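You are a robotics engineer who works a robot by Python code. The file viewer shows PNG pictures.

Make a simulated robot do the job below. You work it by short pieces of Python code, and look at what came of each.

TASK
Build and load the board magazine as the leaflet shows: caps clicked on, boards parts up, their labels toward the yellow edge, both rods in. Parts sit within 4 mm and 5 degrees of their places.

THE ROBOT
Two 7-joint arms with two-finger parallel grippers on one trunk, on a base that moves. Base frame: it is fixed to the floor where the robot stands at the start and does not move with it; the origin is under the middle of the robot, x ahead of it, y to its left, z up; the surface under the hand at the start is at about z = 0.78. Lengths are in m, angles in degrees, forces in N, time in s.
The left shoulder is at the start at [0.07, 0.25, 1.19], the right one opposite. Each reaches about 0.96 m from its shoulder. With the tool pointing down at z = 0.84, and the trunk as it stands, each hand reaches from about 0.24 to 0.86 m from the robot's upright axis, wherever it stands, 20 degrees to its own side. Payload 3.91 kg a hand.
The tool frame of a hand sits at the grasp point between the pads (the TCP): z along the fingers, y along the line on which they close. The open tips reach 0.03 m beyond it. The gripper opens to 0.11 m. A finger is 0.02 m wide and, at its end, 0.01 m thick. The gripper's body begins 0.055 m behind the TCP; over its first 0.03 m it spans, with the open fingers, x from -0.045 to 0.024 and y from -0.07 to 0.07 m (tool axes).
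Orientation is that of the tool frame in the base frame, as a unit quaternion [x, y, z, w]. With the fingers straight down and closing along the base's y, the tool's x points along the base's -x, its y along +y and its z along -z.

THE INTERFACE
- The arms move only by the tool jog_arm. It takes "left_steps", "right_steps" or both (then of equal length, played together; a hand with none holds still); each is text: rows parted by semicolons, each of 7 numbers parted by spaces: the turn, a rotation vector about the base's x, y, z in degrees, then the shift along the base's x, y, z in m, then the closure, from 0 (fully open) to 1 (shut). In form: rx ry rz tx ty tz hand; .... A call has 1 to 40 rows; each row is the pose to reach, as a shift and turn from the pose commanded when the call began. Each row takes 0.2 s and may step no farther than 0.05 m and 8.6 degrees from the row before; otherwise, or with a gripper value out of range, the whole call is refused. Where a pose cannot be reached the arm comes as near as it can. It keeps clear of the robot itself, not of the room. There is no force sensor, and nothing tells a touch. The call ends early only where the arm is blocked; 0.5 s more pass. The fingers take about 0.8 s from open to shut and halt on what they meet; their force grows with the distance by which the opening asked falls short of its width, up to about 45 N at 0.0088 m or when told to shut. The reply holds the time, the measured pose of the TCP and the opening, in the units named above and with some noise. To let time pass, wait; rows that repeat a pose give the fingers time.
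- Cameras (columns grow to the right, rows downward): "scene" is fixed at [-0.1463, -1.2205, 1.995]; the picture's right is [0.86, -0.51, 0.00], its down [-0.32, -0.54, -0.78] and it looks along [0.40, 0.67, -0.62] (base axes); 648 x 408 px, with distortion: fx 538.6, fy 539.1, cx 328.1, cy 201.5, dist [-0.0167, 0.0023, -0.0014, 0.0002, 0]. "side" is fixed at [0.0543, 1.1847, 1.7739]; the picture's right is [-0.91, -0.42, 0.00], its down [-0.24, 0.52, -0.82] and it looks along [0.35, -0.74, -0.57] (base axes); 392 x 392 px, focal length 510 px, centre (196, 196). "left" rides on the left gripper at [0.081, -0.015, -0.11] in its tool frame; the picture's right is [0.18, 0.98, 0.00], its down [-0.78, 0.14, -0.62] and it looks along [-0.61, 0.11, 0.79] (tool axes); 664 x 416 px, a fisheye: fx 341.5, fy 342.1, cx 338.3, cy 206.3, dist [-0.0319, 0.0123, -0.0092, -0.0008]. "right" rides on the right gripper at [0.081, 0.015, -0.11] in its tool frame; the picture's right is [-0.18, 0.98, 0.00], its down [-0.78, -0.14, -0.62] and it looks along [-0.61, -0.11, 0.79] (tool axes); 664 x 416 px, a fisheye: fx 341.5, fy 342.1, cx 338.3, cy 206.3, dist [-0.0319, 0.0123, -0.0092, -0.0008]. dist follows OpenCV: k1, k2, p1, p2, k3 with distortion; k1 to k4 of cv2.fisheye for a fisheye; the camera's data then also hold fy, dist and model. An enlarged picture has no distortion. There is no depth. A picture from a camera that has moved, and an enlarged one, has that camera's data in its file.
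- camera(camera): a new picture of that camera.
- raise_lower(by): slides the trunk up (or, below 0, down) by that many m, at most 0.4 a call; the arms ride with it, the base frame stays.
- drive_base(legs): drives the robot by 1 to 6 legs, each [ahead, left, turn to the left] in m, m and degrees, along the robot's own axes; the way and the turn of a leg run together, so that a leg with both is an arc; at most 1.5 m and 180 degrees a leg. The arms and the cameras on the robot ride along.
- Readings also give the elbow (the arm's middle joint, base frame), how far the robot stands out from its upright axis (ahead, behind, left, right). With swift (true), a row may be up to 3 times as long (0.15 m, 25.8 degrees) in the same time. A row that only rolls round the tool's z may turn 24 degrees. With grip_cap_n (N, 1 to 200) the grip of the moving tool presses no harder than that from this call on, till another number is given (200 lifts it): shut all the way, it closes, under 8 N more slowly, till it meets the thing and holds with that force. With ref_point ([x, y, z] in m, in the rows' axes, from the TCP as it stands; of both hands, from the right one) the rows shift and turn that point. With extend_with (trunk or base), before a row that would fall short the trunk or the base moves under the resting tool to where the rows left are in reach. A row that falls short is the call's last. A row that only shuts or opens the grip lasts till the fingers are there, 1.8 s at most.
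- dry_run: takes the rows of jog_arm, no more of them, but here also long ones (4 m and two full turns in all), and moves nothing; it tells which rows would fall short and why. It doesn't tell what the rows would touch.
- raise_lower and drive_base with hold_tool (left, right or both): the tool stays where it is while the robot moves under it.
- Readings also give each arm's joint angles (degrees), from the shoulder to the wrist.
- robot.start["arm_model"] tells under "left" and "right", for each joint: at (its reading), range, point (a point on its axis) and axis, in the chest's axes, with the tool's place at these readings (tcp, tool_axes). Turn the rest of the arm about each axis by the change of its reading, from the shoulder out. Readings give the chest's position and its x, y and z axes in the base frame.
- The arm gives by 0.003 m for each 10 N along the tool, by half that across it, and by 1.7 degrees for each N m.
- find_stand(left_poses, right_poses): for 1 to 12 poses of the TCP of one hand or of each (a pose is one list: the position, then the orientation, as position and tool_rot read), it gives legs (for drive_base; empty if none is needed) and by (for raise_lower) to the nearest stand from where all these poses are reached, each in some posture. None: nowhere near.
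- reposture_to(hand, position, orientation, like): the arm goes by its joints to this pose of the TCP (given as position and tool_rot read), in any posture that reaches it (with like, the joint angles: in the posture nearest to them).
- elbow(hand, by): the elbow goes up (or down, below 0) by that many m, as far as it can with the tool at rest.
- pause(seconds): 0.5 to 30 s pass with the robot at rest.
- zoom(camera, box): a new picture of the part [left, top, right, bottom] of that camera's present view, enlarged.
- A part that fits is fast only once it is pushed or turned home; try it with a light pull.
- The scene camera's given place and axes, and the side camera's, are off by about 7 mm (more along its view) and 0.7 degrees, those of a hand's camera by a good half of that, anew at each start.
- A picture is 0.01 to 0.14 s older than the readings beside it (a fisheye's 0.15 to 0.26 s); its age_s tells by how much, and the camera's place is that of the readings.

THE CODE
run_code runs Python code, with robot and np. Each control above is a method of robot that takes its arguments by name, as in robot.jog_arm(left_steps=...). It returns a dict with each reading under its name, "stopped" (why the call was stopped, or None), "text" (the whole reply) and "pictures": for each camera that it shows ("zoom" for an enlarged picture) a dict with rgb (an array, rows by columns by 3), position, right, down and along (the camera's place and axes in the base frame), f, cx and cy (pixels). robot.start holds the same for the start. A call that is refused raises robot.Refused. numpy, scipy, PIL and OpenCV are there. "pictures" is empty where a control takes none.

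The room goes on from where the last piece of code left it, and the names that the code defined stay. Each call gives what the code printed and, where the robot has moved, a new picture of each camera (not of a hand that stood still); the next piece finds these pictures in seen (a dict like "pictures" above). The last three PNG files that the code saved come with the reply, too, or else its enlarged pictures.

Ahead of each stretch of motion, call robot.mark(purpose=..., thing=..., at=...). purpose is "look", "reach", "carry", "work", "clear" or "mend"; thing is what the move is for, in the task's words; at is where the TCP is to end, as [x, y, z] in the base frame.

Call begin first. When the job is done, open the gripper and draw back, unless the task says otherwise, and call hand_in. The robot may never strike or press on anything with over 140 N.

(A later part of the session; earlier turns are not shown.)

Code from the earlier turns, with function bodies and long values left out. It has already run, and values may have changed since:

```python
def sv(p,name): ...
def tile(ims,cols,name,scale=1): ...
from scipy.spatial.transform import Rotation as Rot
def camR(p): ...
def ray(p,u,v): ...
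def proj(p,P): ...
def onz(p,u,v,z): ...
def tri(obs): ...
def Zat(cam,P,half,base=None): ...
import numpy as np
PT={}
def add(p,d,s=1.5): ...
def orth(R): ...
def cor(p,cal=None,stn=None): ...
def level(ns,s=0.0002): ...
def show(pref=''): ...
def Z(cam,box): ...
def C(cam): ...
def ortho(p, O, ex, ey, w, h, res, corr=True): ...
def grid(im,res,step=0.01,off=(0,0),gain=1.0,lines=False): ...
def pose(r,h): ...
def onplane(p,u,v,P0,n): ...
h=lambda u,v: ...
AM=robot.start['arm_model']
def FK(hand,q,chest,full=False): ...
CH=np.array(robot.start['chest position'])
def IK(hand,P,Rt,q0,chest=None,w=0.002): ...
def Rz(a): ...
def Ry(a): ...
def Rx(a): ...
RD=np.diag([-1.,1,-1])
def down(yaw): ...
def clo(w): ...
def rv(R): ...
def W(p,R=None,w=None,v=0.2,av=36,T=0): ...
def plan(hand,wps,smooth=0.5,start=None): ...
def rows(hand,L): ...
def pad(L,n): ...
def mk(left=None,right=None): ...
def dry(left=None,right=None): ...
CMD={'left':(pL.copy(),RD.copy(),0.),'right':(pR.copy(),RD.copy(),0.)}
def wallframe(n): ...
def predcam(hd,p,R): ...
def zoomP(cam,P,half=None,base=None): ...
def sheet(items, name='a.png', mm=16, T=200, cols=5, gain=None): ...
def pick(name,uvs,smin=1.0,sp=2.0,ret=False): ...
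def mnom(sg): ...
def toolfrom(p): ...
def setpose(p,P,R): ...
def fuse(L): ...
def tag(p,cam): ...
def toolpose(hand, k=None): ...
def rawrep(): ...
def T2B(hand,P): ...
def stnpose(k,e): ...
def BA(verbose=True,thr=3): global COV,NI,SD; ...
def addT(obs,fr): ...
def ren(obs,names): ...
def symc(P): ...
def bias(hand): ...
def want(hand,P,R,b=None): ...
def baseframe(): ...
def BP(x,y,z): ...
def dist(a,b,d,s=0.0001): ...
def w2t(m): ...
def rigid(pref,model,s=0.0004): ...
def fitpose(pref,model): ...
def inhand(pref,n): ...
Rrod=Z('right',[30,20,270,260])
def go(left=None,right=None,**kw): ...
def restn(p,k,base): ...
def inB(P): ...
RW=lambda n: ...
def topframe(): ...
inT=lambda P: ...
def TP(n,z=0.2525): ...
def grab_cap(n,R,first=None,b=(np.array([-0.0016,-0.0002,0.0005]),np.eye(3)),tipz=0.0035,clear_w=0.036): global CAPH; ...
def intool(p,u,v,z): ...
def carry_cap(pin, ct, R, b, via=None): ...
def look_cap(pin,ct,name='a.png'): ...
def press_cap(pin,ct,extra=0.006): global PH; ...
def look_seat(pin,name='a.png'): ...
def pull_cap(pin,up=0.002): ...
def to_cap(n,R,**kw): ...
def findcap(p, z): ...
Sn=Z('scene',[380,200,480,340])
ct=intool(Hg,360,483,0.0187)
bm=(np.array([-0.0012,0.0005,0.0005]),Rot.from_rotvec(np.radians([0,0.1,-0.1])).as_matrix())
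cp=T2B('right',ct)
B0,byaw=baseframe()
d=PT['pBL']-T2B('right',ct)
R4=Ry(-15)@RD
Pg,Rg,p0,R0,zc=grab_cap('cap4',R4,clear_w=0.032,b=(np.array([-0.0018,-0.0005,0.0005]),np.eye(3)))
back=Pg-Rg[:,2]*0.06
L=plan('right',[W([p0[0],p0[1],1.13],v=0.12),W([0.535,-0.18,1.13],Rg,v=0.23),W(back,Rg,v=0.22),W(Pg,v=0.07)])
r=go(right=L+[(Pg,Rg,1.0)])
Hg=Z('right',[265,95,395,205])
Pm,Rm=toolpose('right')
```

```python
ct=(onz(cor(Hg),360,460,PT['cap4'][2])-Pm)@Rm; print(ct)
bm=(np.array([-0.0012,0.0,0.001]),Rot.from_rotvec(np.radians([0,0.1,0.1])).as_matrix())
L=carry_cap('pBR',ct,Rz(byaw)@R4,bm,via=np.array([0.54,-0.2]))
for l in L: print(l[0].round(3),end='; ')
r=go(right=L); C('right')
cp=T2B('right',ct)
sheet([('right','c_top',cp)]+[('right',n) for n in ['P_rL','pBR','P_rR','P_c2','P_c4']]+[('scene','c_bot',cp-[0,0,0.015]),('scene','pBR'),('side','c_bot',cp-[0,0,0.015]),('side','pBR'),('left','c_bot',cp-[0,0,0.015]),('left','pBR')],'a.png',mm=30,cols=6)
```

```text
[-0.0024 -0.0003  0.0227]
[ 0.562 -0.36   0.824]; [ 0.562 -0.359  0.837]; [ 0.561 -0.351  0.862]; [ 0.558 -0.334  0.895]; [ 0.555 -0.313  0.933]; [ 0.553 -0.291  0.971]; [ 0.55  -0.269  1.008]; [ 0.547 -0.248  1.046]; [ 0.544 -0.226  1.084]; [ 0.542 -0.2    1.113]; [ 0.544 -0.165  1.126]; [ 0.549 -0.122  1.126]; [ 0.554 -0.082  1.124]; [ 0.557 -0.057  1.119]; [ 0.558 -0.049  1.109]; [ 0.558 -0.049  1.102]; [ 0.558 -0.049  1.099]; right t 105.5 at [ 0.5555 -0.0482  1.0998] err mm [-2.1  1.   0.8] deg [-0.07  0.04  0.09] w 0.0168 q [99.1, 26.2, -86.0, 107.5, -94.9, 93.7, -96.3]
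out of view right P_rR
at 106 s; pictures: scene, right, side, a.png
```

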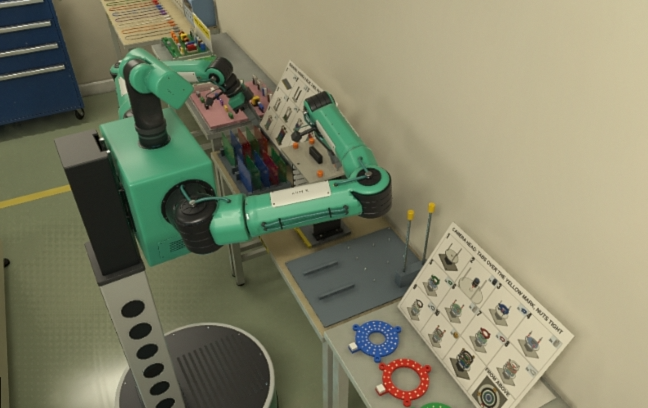

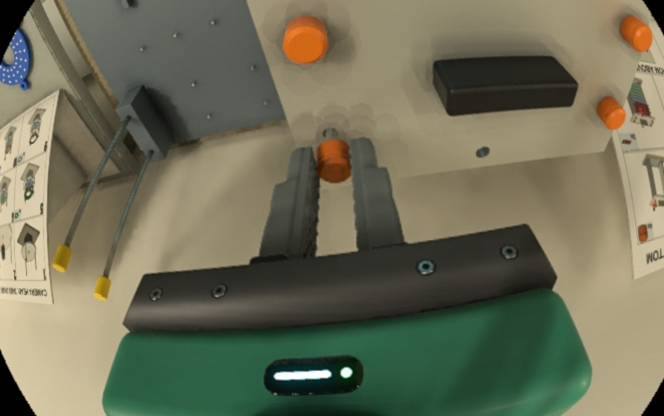

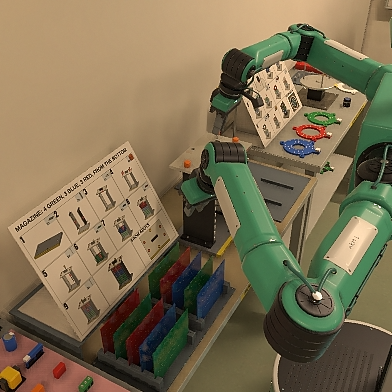

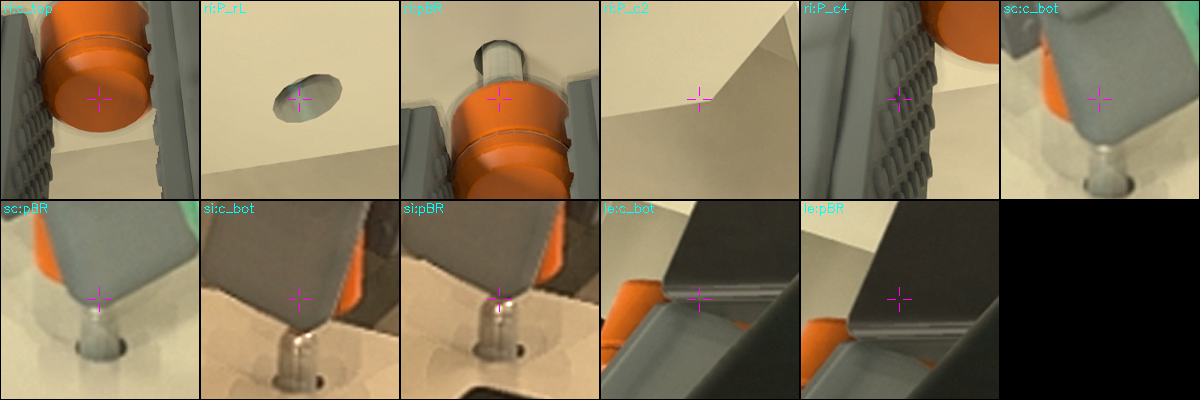

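```python
pick('a.png',[(307,98),(712,100)])
BA(False); B0,byaw=baseframe()
sheet([('right','k1'),('right','k2'),('right','kb1',[0.6225,-0.3465,0.835]),('right','kb2',[0.692,-0.351,0.835]),('right','P_h4')],'c.png',mm=36,cols=5,T=240)
d=PT['pBR']-T2B('right',ct); print(d*1000,bias('right')[0],rv(toolpose('right')[1]@RD))
r=press_cap('pBR',ct); print(PH)
if r['right_position'][2]-PH[2]<0.003: r=pull_cap('pBR')
```

```text
[  0.3217  -0.7232 -20.9496] [-0.0016  0.0009  0.0009] [ -0.5763 -15.0405  -2.8279]
right t 107.4 at [ 0.5568 -0.0505  1.0849] err mm [-1.2 -0.6  6.7] deg [ 0.15 -0.31  0.12] w 0.0168 q [97.8, 26.7, -86.8, 108.3, -96.8, 92.5, -95.8]
[ 0.558  -0.0499  1.0842]
right t 108.2 at [ 0.557  -0.0505  1.085 ] err mm [-1.  -0.6 -1.2] deg [ 0.07  0.26 -0.01] w 0.0168 q [97.9, 26.6, -86.7, 108.2, -96.2, 92.7, -96.0]
at 108 s; pictures: scene, right, side, c.png, b.png
```

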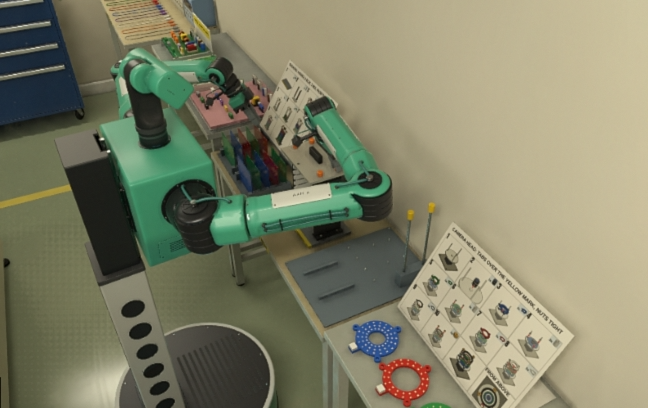

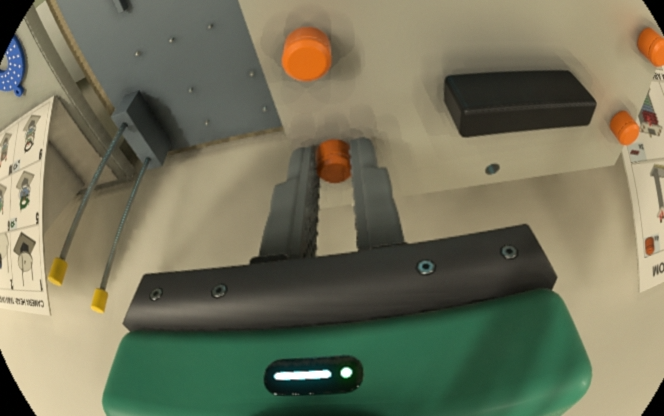

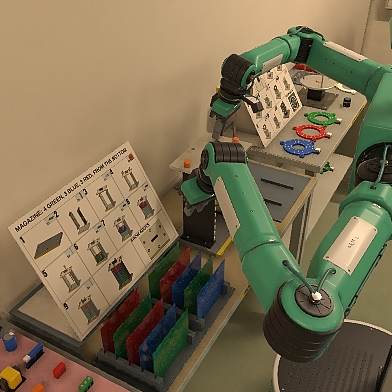

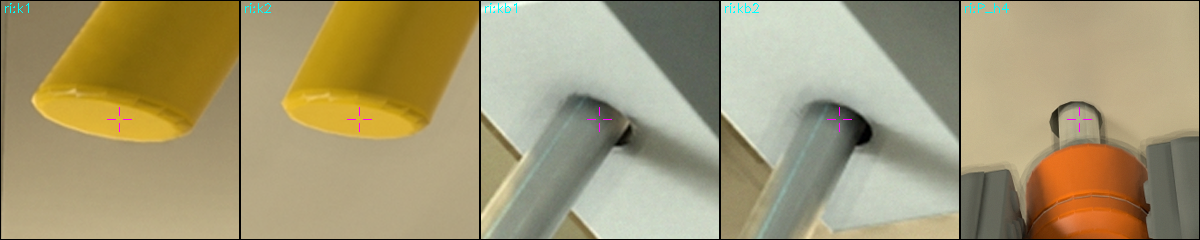

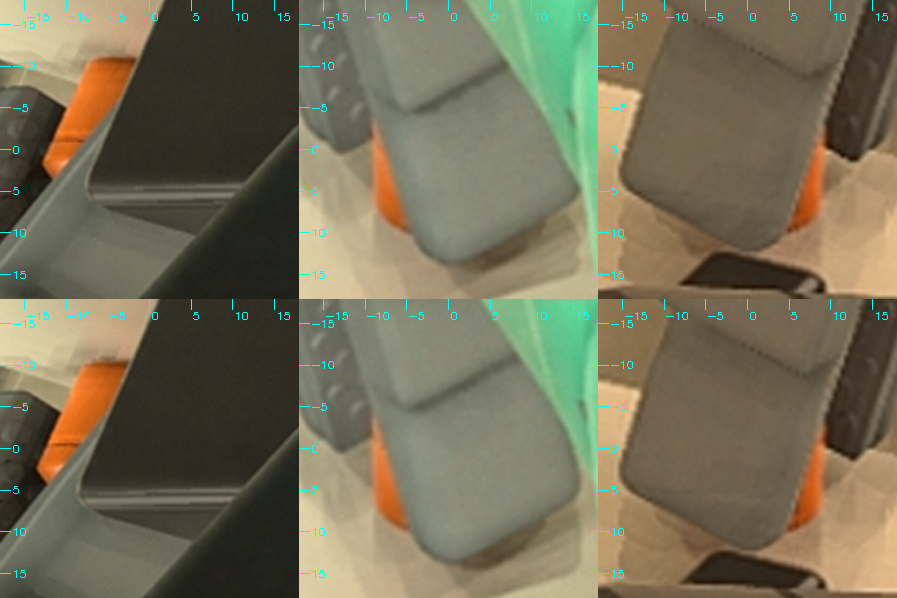

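```python
pick('c.png',[(112,119),(355,118)]); BA(False); B0,byaw=baseframe(); show('k')
def P7(p,R): return list(map(float,p))+list(map(float,Rot.from_matrix(R).as_quat()))
RI=Rz(byaw)@Ry(-90)@down(90); RG=down(86)
slotz=lambda k:0.028+0.022*k
lp=[P7(BP(-0.195,0,slotz(k)),RI) for k in (1,5,9)]+[P7(BP(-0.07,0,slotz(k)),RI) for k in (1,9)]+[P7([0.405,0.34,0.912],RG),P7([0.553,0.523,0.912],RG),P7([0.405,0.34,1.03],RG),P7([0.553,0.523,1.03],RG)]
print(robot.find_stand(left_poses=lp)['text'])
for t in (0,30,45):
  for ya in (0,30):
    R_=Rz(ya)@Ry(-t)@RD
    rp=[P7(np.array(p)-R_[:,2]*0.022,R_) for p in ([0.6185,-0.348,1.062],[0.6185,-0.348,1.37],[0.6,0.038,1.35],[0.6,0.038,1.064],[0.688,-0.353,1.062],[0.688,-0.353,1.37],[0.478,0.044,1.35],[0.478,0.044,1.064])]
    print(t,ya,robot.find_stand(right_poses=rp)['text'])
```

```text
k1 [ 0.6183 -0.3485  1.0717] [0.5 0.5 0.8]
k2 [ 0.6881 -0.3531  1.0717] [0.5 0.5 0.8]
legs: [[0.075, -0.075, 0.0]]
by: 0.1
0 0 legs: [[0.075, 0.0, 0.0]]
by: 0.1
0 30 legs: [[0.075, 0.0, 0.0]]
by: 0.1
30 0 legs: []
by: 0.1
30 30 legs: []
by: 0.1
45 0 legs: []
by: 0.0
45 30 legs: []
by: 0.0
at 108 s; pictures: scene, side
```

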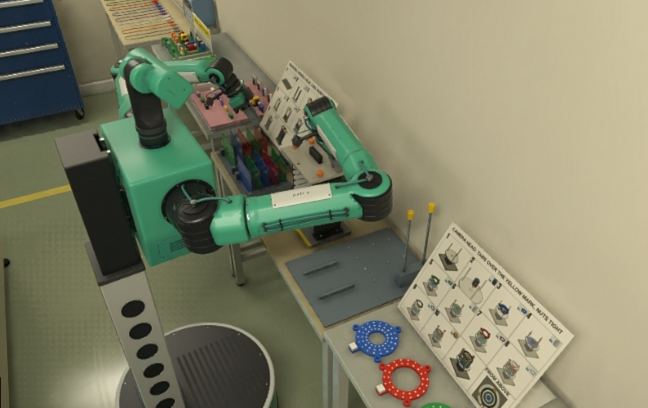

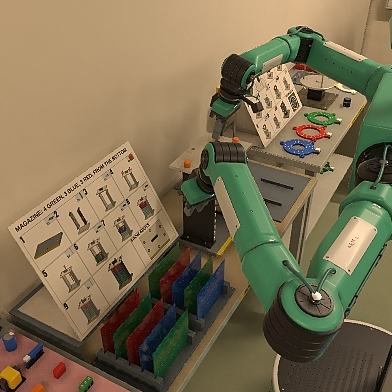

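```python
class Arm:
    def __init__(s,hand):
        m=AM[hand]; s.a=np.array(m['axis'],float); s.a/=np.linalg.norm(s.a,axis=1,keepdims=True); s.p=np.array(m['point'],float); s.at=np.radians(m['at']); s.tcp=np.array(m['tcp']); s.R=orth(np.array(m['tool_axes']).T); s.rg=np.radians(m['range'])
        s.K=[np.array([[0,-a[2],a[1]],[a[2],0,-a[0]],[-a[1],a[0],0]]) for a in s.a]
    def fk(s,q):
        R=np.eye(3); t=np.zeros(3); P=np.zeros((7,3)); A=np.zeros((7,3))
        for i in range(7):
            P[i]=R@s.p[i]+t; A[i]=R@s.a[i]; th=q[i]-s.at[i]; K=s.K[i]
            Ri=np.eye(3)+np.sin(th)*K+(1-np.cos(th))*K@K; t=t+R@(s.p[i]-Ri@s.p[i]); R=R@Ri
        return R@s.tcp+t,R@s.R,P,A
    def ik(s,Pt,Rt,q,n=60,k=0.3):
        q=q.copy(); mid=s.rg.mean(1); hw=(s.rg[:,1]-s.rg[:,0])/2
        for it in range(n):
            p,R,P,A=s.fk(q); E=Rt@R.T; e=np.r_[Pt-p,Rot.from_matrix(E).as_rotvec()*0.3]
            J=np.r_[np.cross(A,p-P).T,A.T*0.3]; Ji=J.T@np.linalg.inv(J@J.T+1e-5*np.eye(6))
            x=(q-mid)/hw; g=-k*x**5 if it<n-6 else 0*x
            dq=Ji@e+(np.eye(7)-Ji@J)@g; dq*=min(1,0.3/np.abs(dq).max()); q=np.clip(q+dq,s.rg[:,0],s.rg[:,1])
        p,R,P,A=s.fk(q); err=np.linalg.norm(Pt-p)+0.3*np.linalg.norm(Rot.from_matrix(Rt@R.T).as_rotvec())
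        return q,err,np.degrees(np.minimum(q-s.rg[:,0],s.rg[:,1]-q)),P
AL,AR=Arm('left'),Arm('right')
poses=[('rackA0',[0.405,0.34,0.912],RG),('rackA0up',[0.405,0.34,1.03],RG),('rackB4',[0.553,0.523,0.912],RG),('rackB4up',[0.553,0.523,1.03],RG),('pre9',BP(-0.195,0,slotz(9)),RI),('in9',BP(-0.07,0,slotz(9)),RI),('pre1',BP(-0.195,0,slotz(1)),RI),('in1',BP(-0.07,0,slotz(1)),RI)]
q0=np.radians([81,85,-68,135,-92,72,-60.])
for dx,dy,dz in [(0,0,0),(0,0,0.15),(0,0,0.28),(-0.15,0,0),(-0.15,0,0.1),(-0.2,0,0.0),(-0.2,-0.1,0),(-0.15,0.1,0.05),(-0.12,-0.1,0.1)]:
    ch=CH+[dx,dy,dz]; q=q0; out=[]
    for n,p,R_ in poses:
        q,e,m,P=AL.ik(np.array(p)-ch,R_,q); out.append('%s %s j%d:%d'%(n,'X' if e>0.002 else '',m.argmin()+1,m.min()))
    print((dx,dy,dz),' | '.join(out))
```

```text
(0, 0, 0) rackA0  j4:12 | rackA0up  j4:11 | rackB4  j6:33 | rackB4up  j6:21 | pre9 X j2:0 | in9 X j3:0 | pre1 X j2:0 | in1 X j3:0
(0, 0, 0.15) rackA0  j4:23 | rackA0up  j4:14 | rackB4  j6:47 | rackB4up  j6:36 | pre9 X j2:0 | in9 X j3:0 | pre1 X j3:0 | in1 X j3:0
(0, 0, 0.28) rackA0  j5:35 | rackA0up  j4:24 | rackB4  j6:58 | rackB4up  j6:48 | pre9 X j3:0 | in9 X j3:0 | pre1 X j3:0 | in1 X j3:0
(-0.15, 0, 0) rackA0  j6:32 | rackA0up  j6:25 | rackB4  j6:33 | rackB4up  j6:24 | pre9 X j3:0 | in9 X j3:0 | pre1 X j3:0 | in1 X j3:0
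(-0.15, 0, 0.1) rackA0  j6:39 | rackA0up  j6:31 | rackB4  j6:40 | rackB4up  j6:31 | pre9 X j3:0 | in9 X j3:0 | pre1 X j3:0 | in1 X j3:0
(-0.2, 0, 0.0) rackA0  j6:33 | rackA0up  j6:26 | rackB4  j6:32 | rackB4up  j6:24 | pre9 X j3:0 | in9 X j3:0 | pre1 X j3:0 | in1 X j3:0
(-0.2, -0.1, 0) rackA0  j6:33 | rackA0up  j6:24 | rackB4 X j4:20 | rackB4up X j4:2 | pre9 X j2:0 | in9 X j1:0 | pre1 X j1:0 | in1 X j2:0
(-0.15, 0.1, 0.05) rackA0  j6:36 | rackA0up  j6:30 | rackB4  j6:37 | rackB4up  j6:28 | pre9  j2:2 | in9  j5:0 | pre1 X j3:0 | in1 X j3:0
(-0.12, -0.1, 0.1) rackA0  j6:41 | rackA0up  j6:30 | rackB4  j4:40 | rackB4up  j6:31 | pre9 X j3:0 | in9 X j3:0 | pre1 X j3:0 | in1 X j3:0
at 108 s; pictures: none, as the robot has not moved
```

```python
def track(A,ch,q,pl,n=10,verbose=False):
    res=[]; p0,R0,_,_=A.fk(q); p0=p0+ch
    for name,p,R_ in pl:
        r_=Rot.from_matrix(R_@R0.T).as_rotvec(); worst=(999,0); emax=0
        for s in np.linspace(0,1,n+1)[1:]:
            q,e,m,P=A.ik(p0+(np.array(p)-p0)*s-ch,Rot.from_rotvec(r_*s).as_matrix()@R0,q,n=14)
            emax=max(emax,e)
            if m.min()<worst[0]: worst=(m.min(),m.argmin()+1)
        res.append((name,emax,worst,np.degrees(q).round(),P[3]+ch)); p0,R0=np.array(p),R_
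    return q,res
seq=[poses[i] for i in (0,1,4,5,4,3,2,3,6,7)]
for dx,dy,dz in [(0,0,0),(0,0,0.15),(0.075,-0.075,0.1),(-0.15,0,0),(-0.15,0,0.1),(-0.2,0,0.0),(-0.15,0.1,0.05),(-0.15,-0.1,0.05),(-0.15,0,-0.1)]:
    ch=CH+[dx,dy,dz]; q,e,m,P=AL.ik(np.array(poses[1][1])-ch,RG,q0)
    q,res=track(AL,ch,q,seq); print((dx,dy,dz),' | '.join('%s%s j%d:%d'%(n,' X' if e>0.002 else '',w[1],w[0]) for n,e,w,_,_ in res))
    if (dx,dy,dz)==(-0.15,0,0):
        for x in res: print('    ',x[0],x[3],x[4].round(2))
```

```text
(0, 0, 0) rackA0 j4:11 | rackA0up j4:11 | pre9 X j4:0 | in9 X j2:0 | pre9 X j3:0 | rackB4up X j2:0 | rackB4 j6:22 | rackB4up j6:21 | pre1 X j4:0 | in1 X j2:0
(0, 0, 0.15) rackA0 j4:15 | rackA0up j4:14 | pre9 X j4:0 | in9 X j2:0 | pre9 X j3:0 | rackB4up X j2:0 | rackB4 j6:37 | rackB4up j6:35 | pre1 X j5:0 | in1 X j4:0
(0.075, -0.075, 0.1) rackA0 j4:6 | rackA0up j4:5 | pre9 X j4:0 | in9 X j2:0 | pre9 X j2:0 | rackB4up X j2:0 | rackB4 j6:34 | rackB4up j6:32 | pre1 X j5:0 | in1 X j2:0
(-0.15, 0, 0) rackA0 j6:26 | rackA0up j6:24 | pre9 X j5:0 | in9 X j3:0 | pre9 X j3:0 | rackB4up X j3:0 | rackB4 j6:25 | rackB4up j6:24 | pre1 X j5:0 | in1 X j3:0
     rackA0 [ 82.  60. -93. 105. -96.  81. -48.] [0.14 0.59 1.16]
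     rackA0up [ 98.  61. -96. 107. -86.  90. -48.] [0.13 0.59 1.22]
     pre9 [ 117.  -10. -147.  133. -159.  111.   72.] [0.28 0.17 1.35]
     in9 [ 116.   -3. -147.  116. -164.   93.   64.] [0.29 0.22 1.35]
     pre9 [ 118.  -11. -147.  133. -158.  111.   73.] [0.27 0.16 1.36]
     rackB4up [ 95.  52. -94.  59. -87.  91. -86.] [0.18 0.55 1.21]
     rackB4 [ 83.  51. -92.  58. -90.  82. -87.] [0.19 0.55 1.16]
     rackB4up [ 96.  52. -96.  59. -86.  91. -86.] [0.18 0.55 1.21]
     pre1 [  90.  -13. -147.  114. -164.  115.   73.] [0.31 0.15 1.18]
     in1 [  93.   -8. -147.   99. -164.   97.   69.] [0.32 0.18 1.2 ]
(-0.15, 0, 0.1) rackA0 j6:32 | rackA0up j6:31 | pre9 X j5:0 | in9 X j3:0 | pre9 X j3:0 | rackB4up X j3:0 | rackB4 j6:32 | rackB4up j6:31 | pre1 X j5:0 | in1 X j3:0
(-0.2, 0, 0.0) rackA0 j6:26 | rackA0up j6:25 | pre9 X j5:0 | in9 X j3:0 | pre9 X j3:0 | rackB4up X j3:0 | rackB4 j6:24 | rackB4up j6:23 | pre1 X j5:0 | in1 X j3:0
(-0.15, 0.1, 0.05) rackA0 j6:31 | rackA0up j6:29 | pre9 j2:3 | in9 j5:0 | pre9 j5:0 | rackB4up j5:1 | rackB4 j6:29 | rackB4up j6:28 | pre1 X j5:0 | in1 X j3:0
(-0.15, -0.1, 0.05) rackA0 j6:28 | rackA0up j6:26 | pre9 X j5:0 | in9 X j3:0 | pre9 X j3:0 | rackB4up X j3:0 | rackB4 j6:27 | rackB4up j6:27 | pre1 X j5:0 | in1 j2:9
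(-0.15, 0, -0.1) rackA0 j6:19 | rackA0up j6:18 | pre9 j4:1 | in9 X j5:0 | pre9 X j5:0 | rackB4up j4:2 | rackB4 j6:17 | rackB4up j6:17 | pre1 X j5:0 | in1 X j3:0
at 108 s; pictures: none, as the robot has not moved
```

```python
RG=down(-94); RI=Rz(byaw)@Ry(-90)@down(-90); print(RI.round(2))
poses=[('rackA0',[0.405,0.34,0.912],RG),('rackA0up',[0.405,0.34,1.03],RG),('rackB4',[0.553,0.523,0.912],RG),('rackB4up',[0.553,0.523,1.03],RG),('pre9',BP(-0.195,0,slotz(9)),RI),('in9',BP(-0.07,0,slotz(9)),RI),('pre1',BP(-0.195,0,slotz(1)),RI),('in1',BP(-0.07,0,slotz(1)),RI)]
seq=[poses[i] for i in (0,1,4,5,4,3,2,3,6,7)]
q0=np.radians([90,70,-85,120,88,-80,-50.])
for dx,dy,dz in [(0,0,0),(0,0,0.2),(-0.1,0,0),(-0.1,0,0.1),(-0.15,0,0),(-0.15,0,0.1),(-0.2,0,0.0),(-0.2,0,0.1),(-0.15,0.1,0.05),(-0.15,-0.08,0.05),(-0.15,0,-0.1)]:
    ch=CH+[dx,dy,dz]; q,e,m,P=AL.ik(np.array(poses[1][1])-ch,RG,q0)
    q,res=track(AL,ch,q,seq); print((dx,dy,dz),' | '.join('%s%s j%d:%d'%(n,' X' if e>0.002 else '',w[1],w[0]) for n,e,w,_,_ in res))
    if (dx,dy,dz) in((-0.15,0,0.1),(-0.2,0,0)):
        for x in res: print('    ',x[0],x[3],x[4].round(2))
```

```text
[[ 0.05  0.    1.  ]
 [ 1.    0.   -0.05]
 [-0.    1.   -0.  ]]
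(0, 0, 0) rackA0 j4:11 | rackA0up j4:11 | pre9 X j4:0 | in9 X j4:0 | pre9 X j4:0 | rackB4up X j4:0 | rackB4 j6:17 | rackB4up j6:20 | pre1 X j4:0 | in1 j4:21
(0, 0, 0.2) rackA0 j4:18 | rackA0up j4:17 | pre9 j4:1 | in9 j4:24 | pre9 j4:24 | rackB4up j4:7 | rackB4 j6:34 | rackB4up j6:37 | pre1 j4:20 | in1 j2:39
(-0.1, 0, 0) rackA0 j6:24 | rackA0up j6:22 | pre9 X j4:0 | in9 j4:7 | pre9 j4:5 | rackB4up X j4:0 | rackB4 j6:20 | rackB4up j6:21 | pre1 j4:9 | in1 j4:27
(-0.1, 0, 0.1) rackA0 j4:29 | rackA0up j4:29 | pre9 j4:3 | in9 j4:17 | pre9 j4:16 | rackB4up j4:7 | rackB4 j6:25 | rackB4up j6:28 | pre1 j4:20 | in1 j2:40
(-0.15, 0, 0) rackA0 j6:24 | rackA0up j6:23 | pre9 j4:3 | in9 j4:12 | pre9 j4:10 | rackB4up j4:6 | rackB4 j6:20 | rackB4up j6:21 | pre1 j4:16 | in1 j4:31
(-0.15, 0, 0.1) rackA0 j6:31 | rackA0up j6:29 | pre9 j4:10 | in9 j4:22 | pre9 j4:20 | rackB4up j4:14 | rackB4 j6:26 | rackB4up j6:28 | pre1 j4:27 | in1 j2:38
     rackA0 [ 64.  57. -84. 100.  74. -77. -50.] [0.13 0.58 1.19]
     rackA0up [ 79.  60. -87. 106.  83. -86. -49.] [0.13 0.59 1.25]
     pre9 [ 24.  27. -72. 123. -55. -76. -13.] [0.07 0.42 0.96]
     in9 [ 21.  17. -52. 107. -50. -56. -20.] [0.08 0.35 0.93]
     pre9 [  6.  19. -53. 123. -60. -59. -24.] [-0.03  0.36  0.91]
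     rackB4up [ 72.  50. -67.  59.  75. -92. -88.] [0.18 0.54 1.21]
     rackB4 [ 67.  46. -77.  51.  80. -78. -90.] [0.19 0.53 1.18]
     rackB4up [ 79.  51. -82.  59.  84. -87. -87.] [0.18 0.55 1.24]
     pre1 [ 12.  23. -70.  98. -75. -64.  11.] [0.01 0.39 0.92]
     in1 [ 19.  16. -60.  83. -73. -52.  12.] [0.06 0.34 0.92]
(-0.2, 0, 0.0) rackA0 j6:25 | rackA0up j6:23 | pre9 j4:11 | in9 j4:18 | pre9 j4:17 | rackB4up j4:14 | rackB4 j6:20 | rackB4up j6:21 | pre1 j4:24 | in1 j4:37
     rackA0 [ 80.  55. -90.  95.  84. -83. -53.] [0.11 0.57 1.15]
     rackA0up [ 95.  55. -93.  97.  93. -91. -53.] [0.11 0.57 1.21]
     pre9 [ 48.  29. -79. 127. -35. -87. -13.] [0.14 0.43 0.95]
     in9 [ 35.  16. -51. 108. -35. -61. -29.] [0.1  0.35 0.88]
     pre9 [ 19.  15. -49. 127. -43. -67. -38.] [0.01 0.34 0.82]
     rackB4up [ 88.  41. -77.  41.  80. -96. -95.] [0.19 0.5  1.18]
     rackB4 [ 79.  40. -80.  39.  83. -85. -96.] [0.19 0.49 1.13]
     rackB4up [ 91.  42. -86.  41.  87. -94. -94.] [0.18 0.5  1.2 ]
     pre1 [ 25.  26. -73. 108. -58. -69.  -1.] [0.03 0.41 0.86]
     in1 [ 26.  17. -57.  91. -57. -51.  -3.] [0.05 0.35 0.85]
(-0.2, 0, 0.1) rackA0 j6:31 | rackA0up j6:29 | pre9 j4:17 | in9 j4:27 | pre9 j4:26 | rackB4up j4:21 | rackB4 j4:25 | rackB4up j6:27 | pre1 j4:34 | in1 j2:36
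(-0.15, 0.1, 0.05) rackA0 j6:29 | rackA0up j6:28 | pre9 j6:11 | in9 j4:27 | pre9 j4:25 | rackB4up j4:15 | rackB4 j6:24 | rackB4up j6:25 | pre1 j4:24 | in1 j2:28
(-0.15, -0.08, 0.05) rackA0 j6:27 | rackA0up j6:25 | pre9 j4:4 | in9 j4:11 | pre9 j4:9 | rackB4up j4:7 | rackB4 j6:23 | rackB4up j6:24 | pre1 j4:21 | in1 j4:34
(-0.15, 0, -0.1) rackA0 j6:18 | rackA0up j6:17 | pre9 j4:1 | in9 j4:6 | pre9 j4:4 | rackB4up j4:2 | rackB4 j6:15 | rackB4up j6:15 | pre1 j4:9 | in1 j4:19
at 108 s; pictures: none, as the robot has not moved
```

```python
R45=Ry(-45)@RD
kp=PT['k1']-[0,0,0.009]
g=kp-R45[:,2]*0.022
Pg,Rg=want('right',g,R45,(np.array([-0.0018,-0.0005,0.001]),np.eye(3)))
p0,R0,_=CMD['right']
robot.mark(purpose='clear',thing='cap',at=(p0+[0,0,0.04]).tolist())
go(right=[(p0,R0,clo(0.036))],quiet=True)
robot.mark(purpose='reach',thing='rod',at=g.tolist())
back=Pg-Rg[:,2]*0.055
L=plan('right',[W([p0[0]-0.005,p0[1],1.125],v=0.1),W(back,Rg,v=0.22),W(Pg,v=0.07)])
r=go(right=L+[(Pg,Rg,1.0)])
Hg=Z('right',[255,60,405,210]); sv(Hg,'a.png')
caps={n:np.r_[PT[n][:2],B0[2]+0.269] for n in ['pFL','pBL','pFR','pBR']}
sheet([('scene',n,p) for n,p in caps.items()]+[('left',n,p-[0,0,0.015]) for n,p in caps.items()],'b.png',mm=36,cols=4,T=240)
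```

```text
right t 113.6 at [ 0.6029 -0.3478  1.0774] err mm [-1.7  0.2  0.1] deg [0.   0.18 0.  ] w 0.0169 q [92.5, 71.3, -88.7, 122.1, -124.5, 65.7, -121.6]
at 114 s; pictures: scene, right, side, a.png, b.png
```

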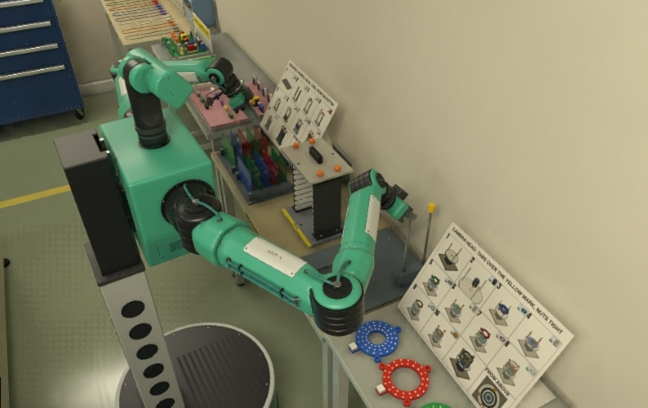

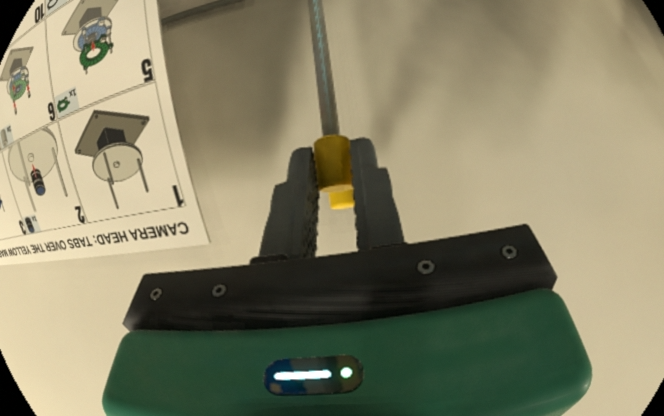

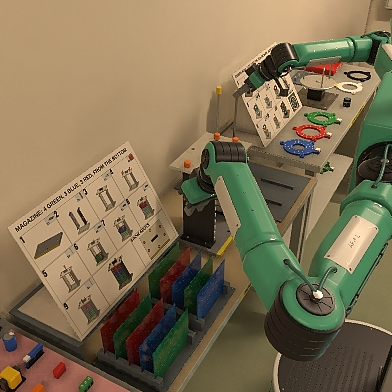

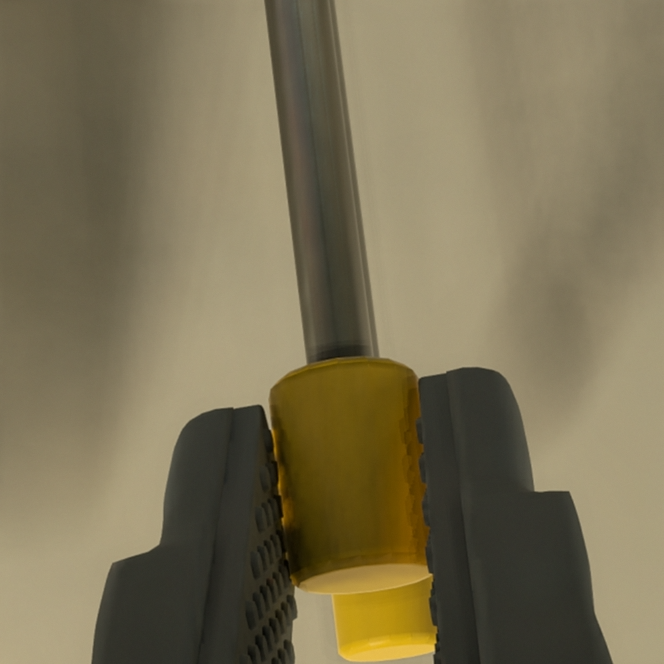

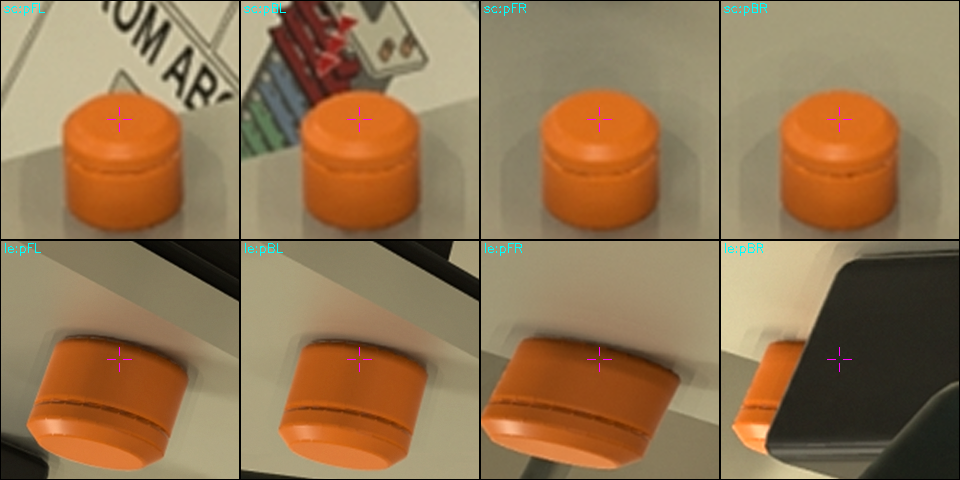

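```python
Pm,Rm=toolpose('right')
kt=(PT['k1']-Pm)@Rm; kt[1]=0
axis0=np.array([0.0042,0,-0.236]); axis0/=np.linalg.norm(axis0); at=axis0@Rm; at[1]=0
tip_t=kt+at*0.286
Rv=Rz(byaw)@Ry(1.0)@R45; print(Rv@at)
hole=PT['P_rL']
tgt=hole+[0,0,0.012]-Rv@tip_t
Pt,Rt_=want('right',tgt,Rv,(np.array([-0.0015,0.0,0.001]),np.eye(3)))
p0,R0,_=CMD['right']
L=plan('right',[W(p0+[0.0008,0,0.06],v=0.08),W(p0+[-0.005,0.02,0.30],v=0.2),W(np.r_[Pt[:2],p0[2]+0.30],Rt_,v=0.2),W(Pt,v=0.06)])
for l in L: print(l[0].round(3),end='; ')
print(tgt); dry(right=L)
```

```text
[ 0.0031 -0.0002 -1.    ]
[ 0.605 -0.348  1.081]; [ 0.605 -0.348  1.09 ]; [ 0.605 -0.348  1.105]; [ 0.605 -0.348  1.121]; [ 0.605 -0.347  1.143]; [ 0.604 -0.345  1.174]; [ 0.604 -0.342  1.213]; [ 0.603 -0.339  1.251]; [ 0.602 -0.335  1.29 ]; [ 0.601 -0.332  1.329]; [ 0.6   -0.321  1.36 ]; [ 0.598 -0.296  1.375]; [ 0.597 -0.259  1.377]; [ 0.596 -0.219  1.377]; [ 0.594 -0.18   1.377]; [ 0.593 -0.141  1.377]; [ 0.591 -0.101  1.377]; [ 0.59  -0.062  1.377]; [ 0.588 -0.022  1.377]; [0.587 0.013 1.376]; [0.586 0.034 1.371]; [0.586 0.039 1.361]; [0.586 0.039 1.354]; [0.586 0.039 1.352]; [0.5845 0.0389 1.3527]
24 rows: every row is in reach
at 114 s; pictures: scene, side
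```

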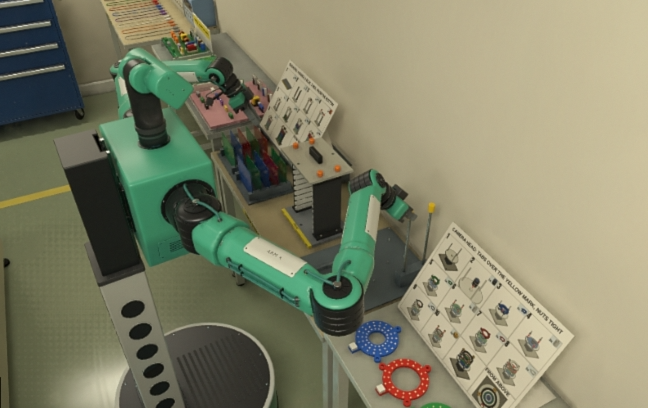

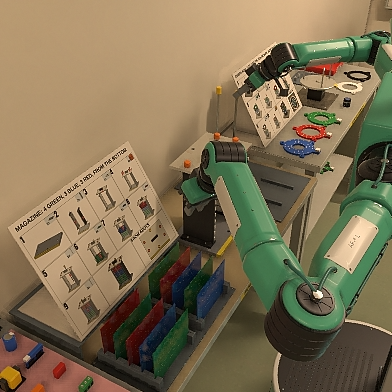

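```python
robot.mark(purpose='carry',thing='rear rod',at=tgt.tolist())
r=go(right=L); C('right')
tp=T2B('right',tip_t); mid_t=kt+at*0.15; up_t=kt+at*0.05
sheet([('scene','tip',tp),('side','tip',tp),('scene','mid',T2B('right',mid_t)),('side','mid',T2B('right',mid_t)),('scene','up',T2B('right',up_t)),('side','up',T2B('right',up_t))],'a.png',mm=45,cols=4,T=300)
```

```text
right t 119.4 at [0.5858 0.0388 1.3524] err mm [-0.2 -0.1  0.7] deg [-0.18 -0.04  0.06] w 0.0169 q [120.9, 11.7, -80.5, 91.7, -103.4, 98.9, -99.9]
at 119 s; pictures: scene, right, side, a.png
```

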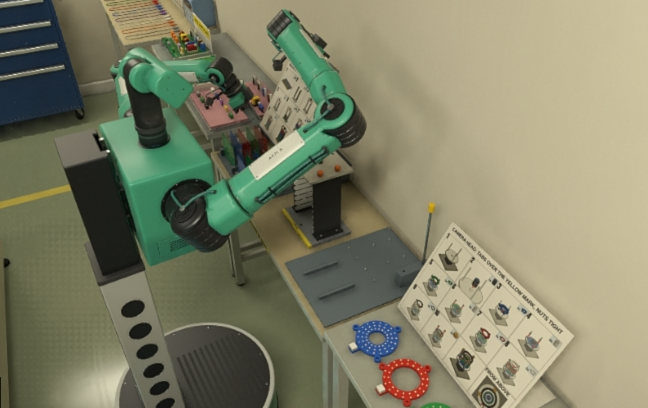

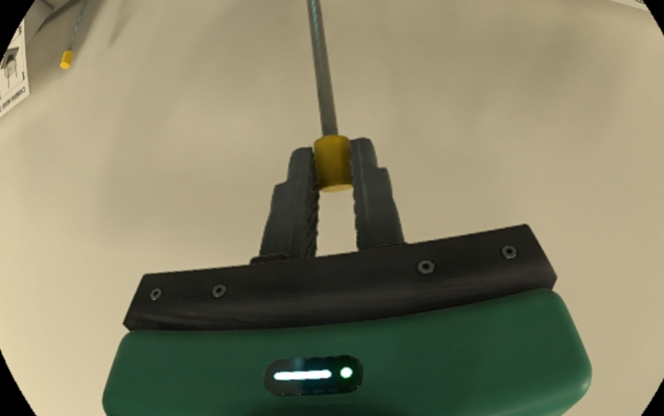

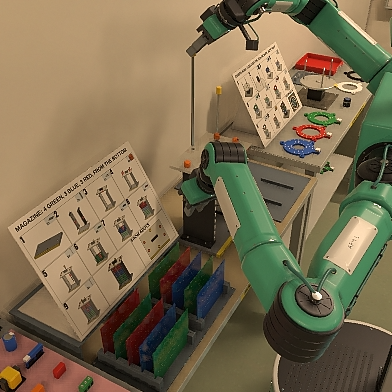

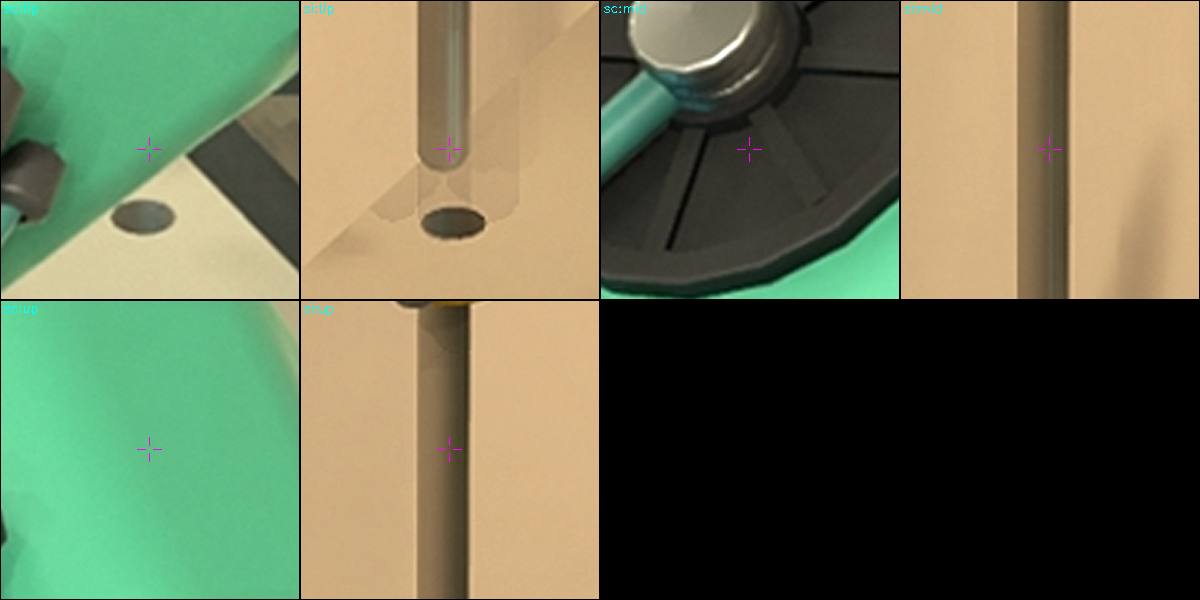

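```python
obS=pick('a.png',[(442.5,153),(1043,150),(443,450)],ret=True)
sheet([('left','tip',tp),('left','hole',hole),('left','P_rR'),('left','P_c1'),('right','r1',T2B('right',kt+at*0.035)),('right','r2',T2B('right',kt+at*0.07)),('right','r3',T2B('right',kt+at*0.10)),('right','k2')],'b.png',mm=30,cols=4,T=300)
```

```text
at 119 s; pictures: b.png
```

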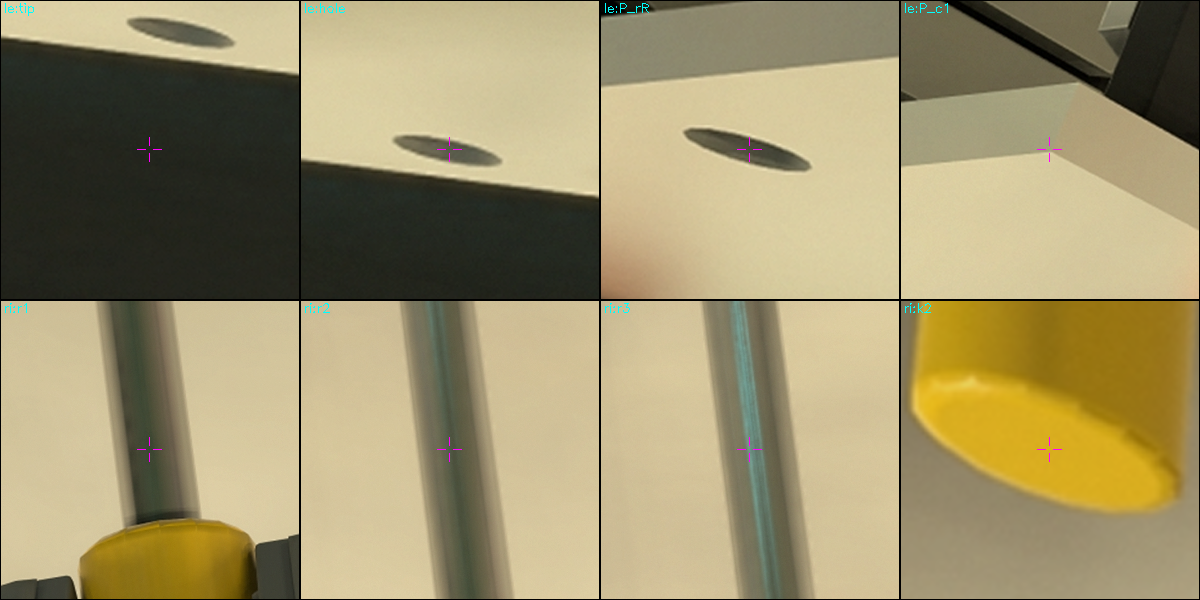

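```python
from scipy.ndimage import map_coordinates, gaussian_filter1d
def rodpts(cam,A,Bp,ss,rad=0.004,srch=0.004):
    out=[]; base=C(cam); ax=(Bp-A)/np.linalg.norm(Bp-A)
    for s in ss:
        P=A+ax*s; p=zoomP(cam,P,base=base)
        if p is None: continue
        q=cor(p); n=np.cross(ax,P-q['position']); n/=np.linalg.norm(n)
        t=np.arange(-rad-srch-0.001,rad+srch+0.001,0.00005); prof=0
        for ds in np.linspace(-0.002,0.002,15):
            uv=proj(q,P+ax*ds+t[:,None]*n); prof=prof+np.stack([map_coordinates(p['rgb'][...,c].astype(float),[uv[:,1],uv[:,0]],order=1) for c in range(3)],1)
        g=np.linalg.norm(gaussian_filter1d(prof/15,4,axis=0,order=1),axis=1)
        best=max(((g[i]*g[i+w],i,w) for w in range(int(1.85*rad/0.00005),int(2.1*rad/0.00005)) for i in range(len(t)-w)))
        off=(t[best[1]]+t[best[1]+best[2]])/2
        out.append((s,n,off,best[2]*0.05,np.sqrt(best[0])))
    return out
def rodfit(obs):
    A=np.array([[n[0],n[1],n[0]*s,n[1]*s] for s,n,o,w,g in obs]); b=np.array([o for s,n,o,w,g in obs])
    x=np.linalg.lstsq(A,b,rcond=None)[0]; return x,(A@x-b)*1000
pick('b.png',[(1046,451)]); BA(False); B0,byaw=baseframe()
K0=T2B('right',kt); K1=T2B('right',tip_t)
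o1=rodpts('right',K0,K1,np.arange(0.035,0.115,0.01)); o2=rodpts('side',K0,K1,np.arange(0.05,0.28,0.025))
for o in o1+o2: print(round(o[0],3),o[1].round(2),round(o[2]*1000,2),round(o[3],2),round(o[4],1))
x,e=rodfit(o1+o2); print(x*1000,e.round(2))
top=K0+np.r_[x[:2],0]; tipw=K1+np.r_[x[:2]+x[2:]*0.286,0]; print('top',inB(top),'tip',inB(tipw),'hole',inB(PT['P_rL']),inB(PT['b_holeB']))
```

```text
0.035 [-0.15 -0.99  0.  ] -0.3 7.7 5.5
0.045 [-0.15 -0.99  0.  ] -0.4 7.7 5.4
0.055 [-0.15 -0.99  0.  ] -0.48 7.65 4.7
0.065 [-0.15 -0.99  0.  ] -0.5 7.6 4.7
0.075 [-0.15 -0.99  0.  ] -0.63 7.55 4.1
0.085 [-0.15 -0.99  0.  ] -0.7 7.5 4.1
0.095 [-0.15 -0.99  0.  ] -0.75 7.5 4.8
0.105 [-0.15 -0.99  0.  ] -0.85 7.5 5.2
0.05 [-0.9  -0.43 -0.  ] -0.95 7.8 8.2
0.075 [-0.9  -0.43 -0.  ] -0.9 7.9 8.7
0.1 [-0.9  -0.43 -0.  ] -0.93 7.85 8.3
0.125 [-0.9  -0.43 -0.  ] -0.93 7.85 8.2
0.15 [-0.9  -0.43 -0.  ] -0.93 7.85 7.9
0.175 [-0.9  -0.43 -0.  ] -0.88 7.85 7.9
0.2 [-0.9  -0.43 -0.  ] -0.88 7.85 6.2
0.225 [-0.9  -0.43 -0.  ] -0.93 7.75 7.6
0.25 [-0.9  -0.43 -0.  ] -0.9 7.8 7.1
0.275 [-0.9  -0.43 -0.  ] -0.85 7.8 6.2
[ 1.1091 -0.1245 -4.2601  8.3446] [-0.01  0.02  0.01 -0.04  0.01  0.01 -0.02  0.01  0.02 -0.03  0.    0.01
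  0.02 -0.03 -0.02  0.04  0.02 -0.02]
top [ 61.6  -0.2 552.1] tip [ 61.7   1.3 266.1] hole [ 61.   -0.6 254.1] [61.7 -0.2  0. ]
at 119 s; pictures: 723_zoom.png, 724_zoom.png, 725_zoom.png
```

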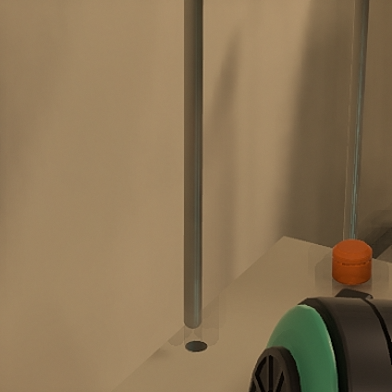

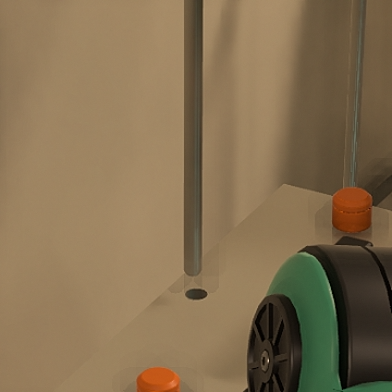

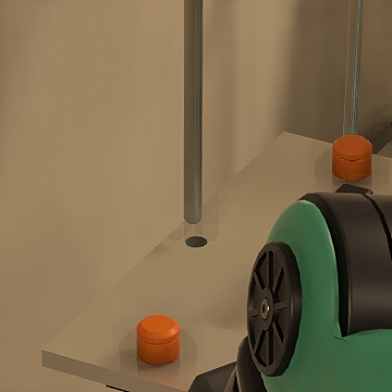

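```python
Pm,Rm=toolpose('right'); kt=(top-Pm)@Rm; tip_t=(tipw-Pm)@Rm; at=(tip_t-kt)/np.linalg.norm(tip_t-kt)
def rod_cmd(hT,hB,ztip,b):
    d=(hB-hT)/np.linalg.norm(hB-hT); cur=Rm@at; w=np.cross(cur,d)
    Rn=Rot.from_rotvec(w).as_matrix()@Rm
    tipP=hT+d*(hT[2]-ztip)/abs(d[2])
    return want('right',tipP-Rn@tip_t,Rn,b)
b_=bias('right'); hT,hB=PT['P_rL'].copy(),PT['b_holeB'].copy()
P1,R1=rod_cmd(hT,hB,hT[2]+0.006,b_); P2,R2=rod_cmd(hT,hB,hT[2]-0.008,b_)
robot.mark(purpose='work',thing='rear rod',at=P2.tolist())
r=go(right=plan('right',[W(P1,R1,v=0.02),W(P2,v=0.025)],smooth=0.3)); C('right')
sheet([('side','hole',hT),('scene','hole',hT),('left','hole',hT),('right','r3',T2B('right',kt+at*0.10))],'a.png',mm=36,cols=4,T=300)
```

```text
right t 121.0 at [0.582  0.0385 1.3317] err mm [-2.5  0.4  0.1] deg [0.05 0.1  0.06] w 0.0169 q [119.6, 12.5, -81.4, 94.3, -104.3, 98.3, -97.9]
at 121 s; pictures: scene, right, side, a.png
```

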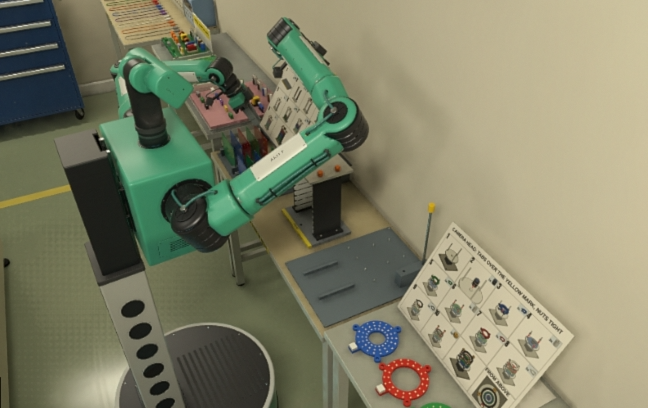

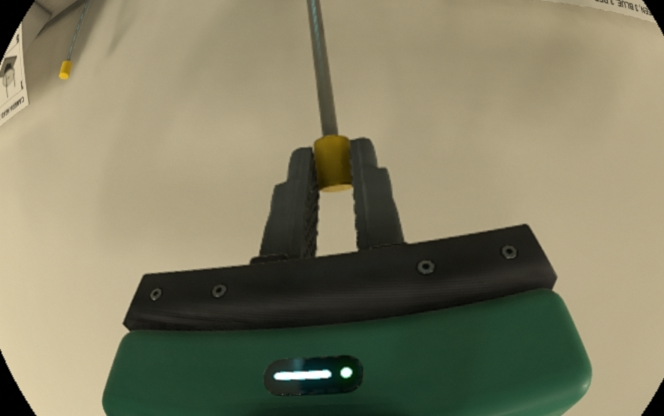

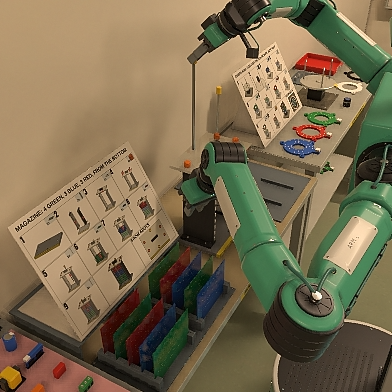

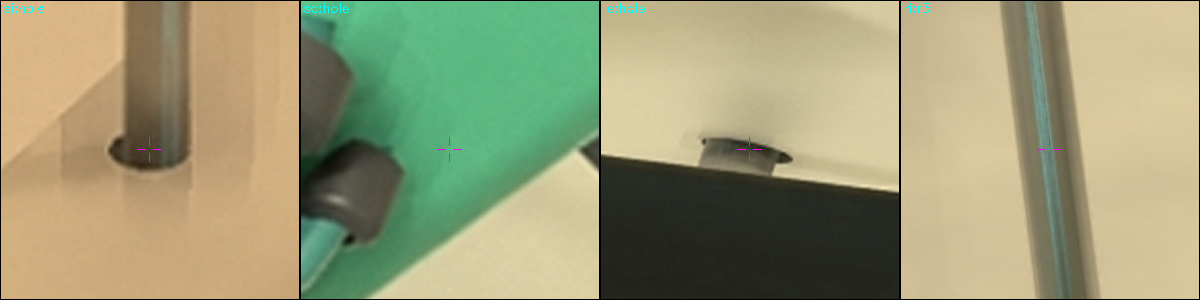

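```python
b2_=(b_[0]+[-0.001,0,0],b_[1])
P2,R2=rod_cmd(hT,hB,hT[2]-0.02,b2_); P3,R3=rod_cmd(hT,hB,hB[2]+0.007,b2_)
robot.mark(purpose='work',thing='rear rod',at=P3.tolist())
r=go(right=plan('right',[W(P2,R2,v=0.04),W(P3,v=0.11)],smooth=0.5)); C('right')
sheet([('left','b_holeB'),('scene','b_holeB'),('side','b_holeB'),('side','hole',hT),('scene','hole',hT),('left','b_holeF')],'a.png',mm=45,cols=3,T=300)
```

```text
right t 124.5 at [0.5849 0.0376 1.0941] err mm [-1.3 -0.9  1.5] deg [0.22 0.1  0.25] w 0.0169 q [102.8, 13.8, -96.5, 109.1, -123.1, 89.5, -80.0]
at 124 s; pictures: scene, right, side, a.png
```

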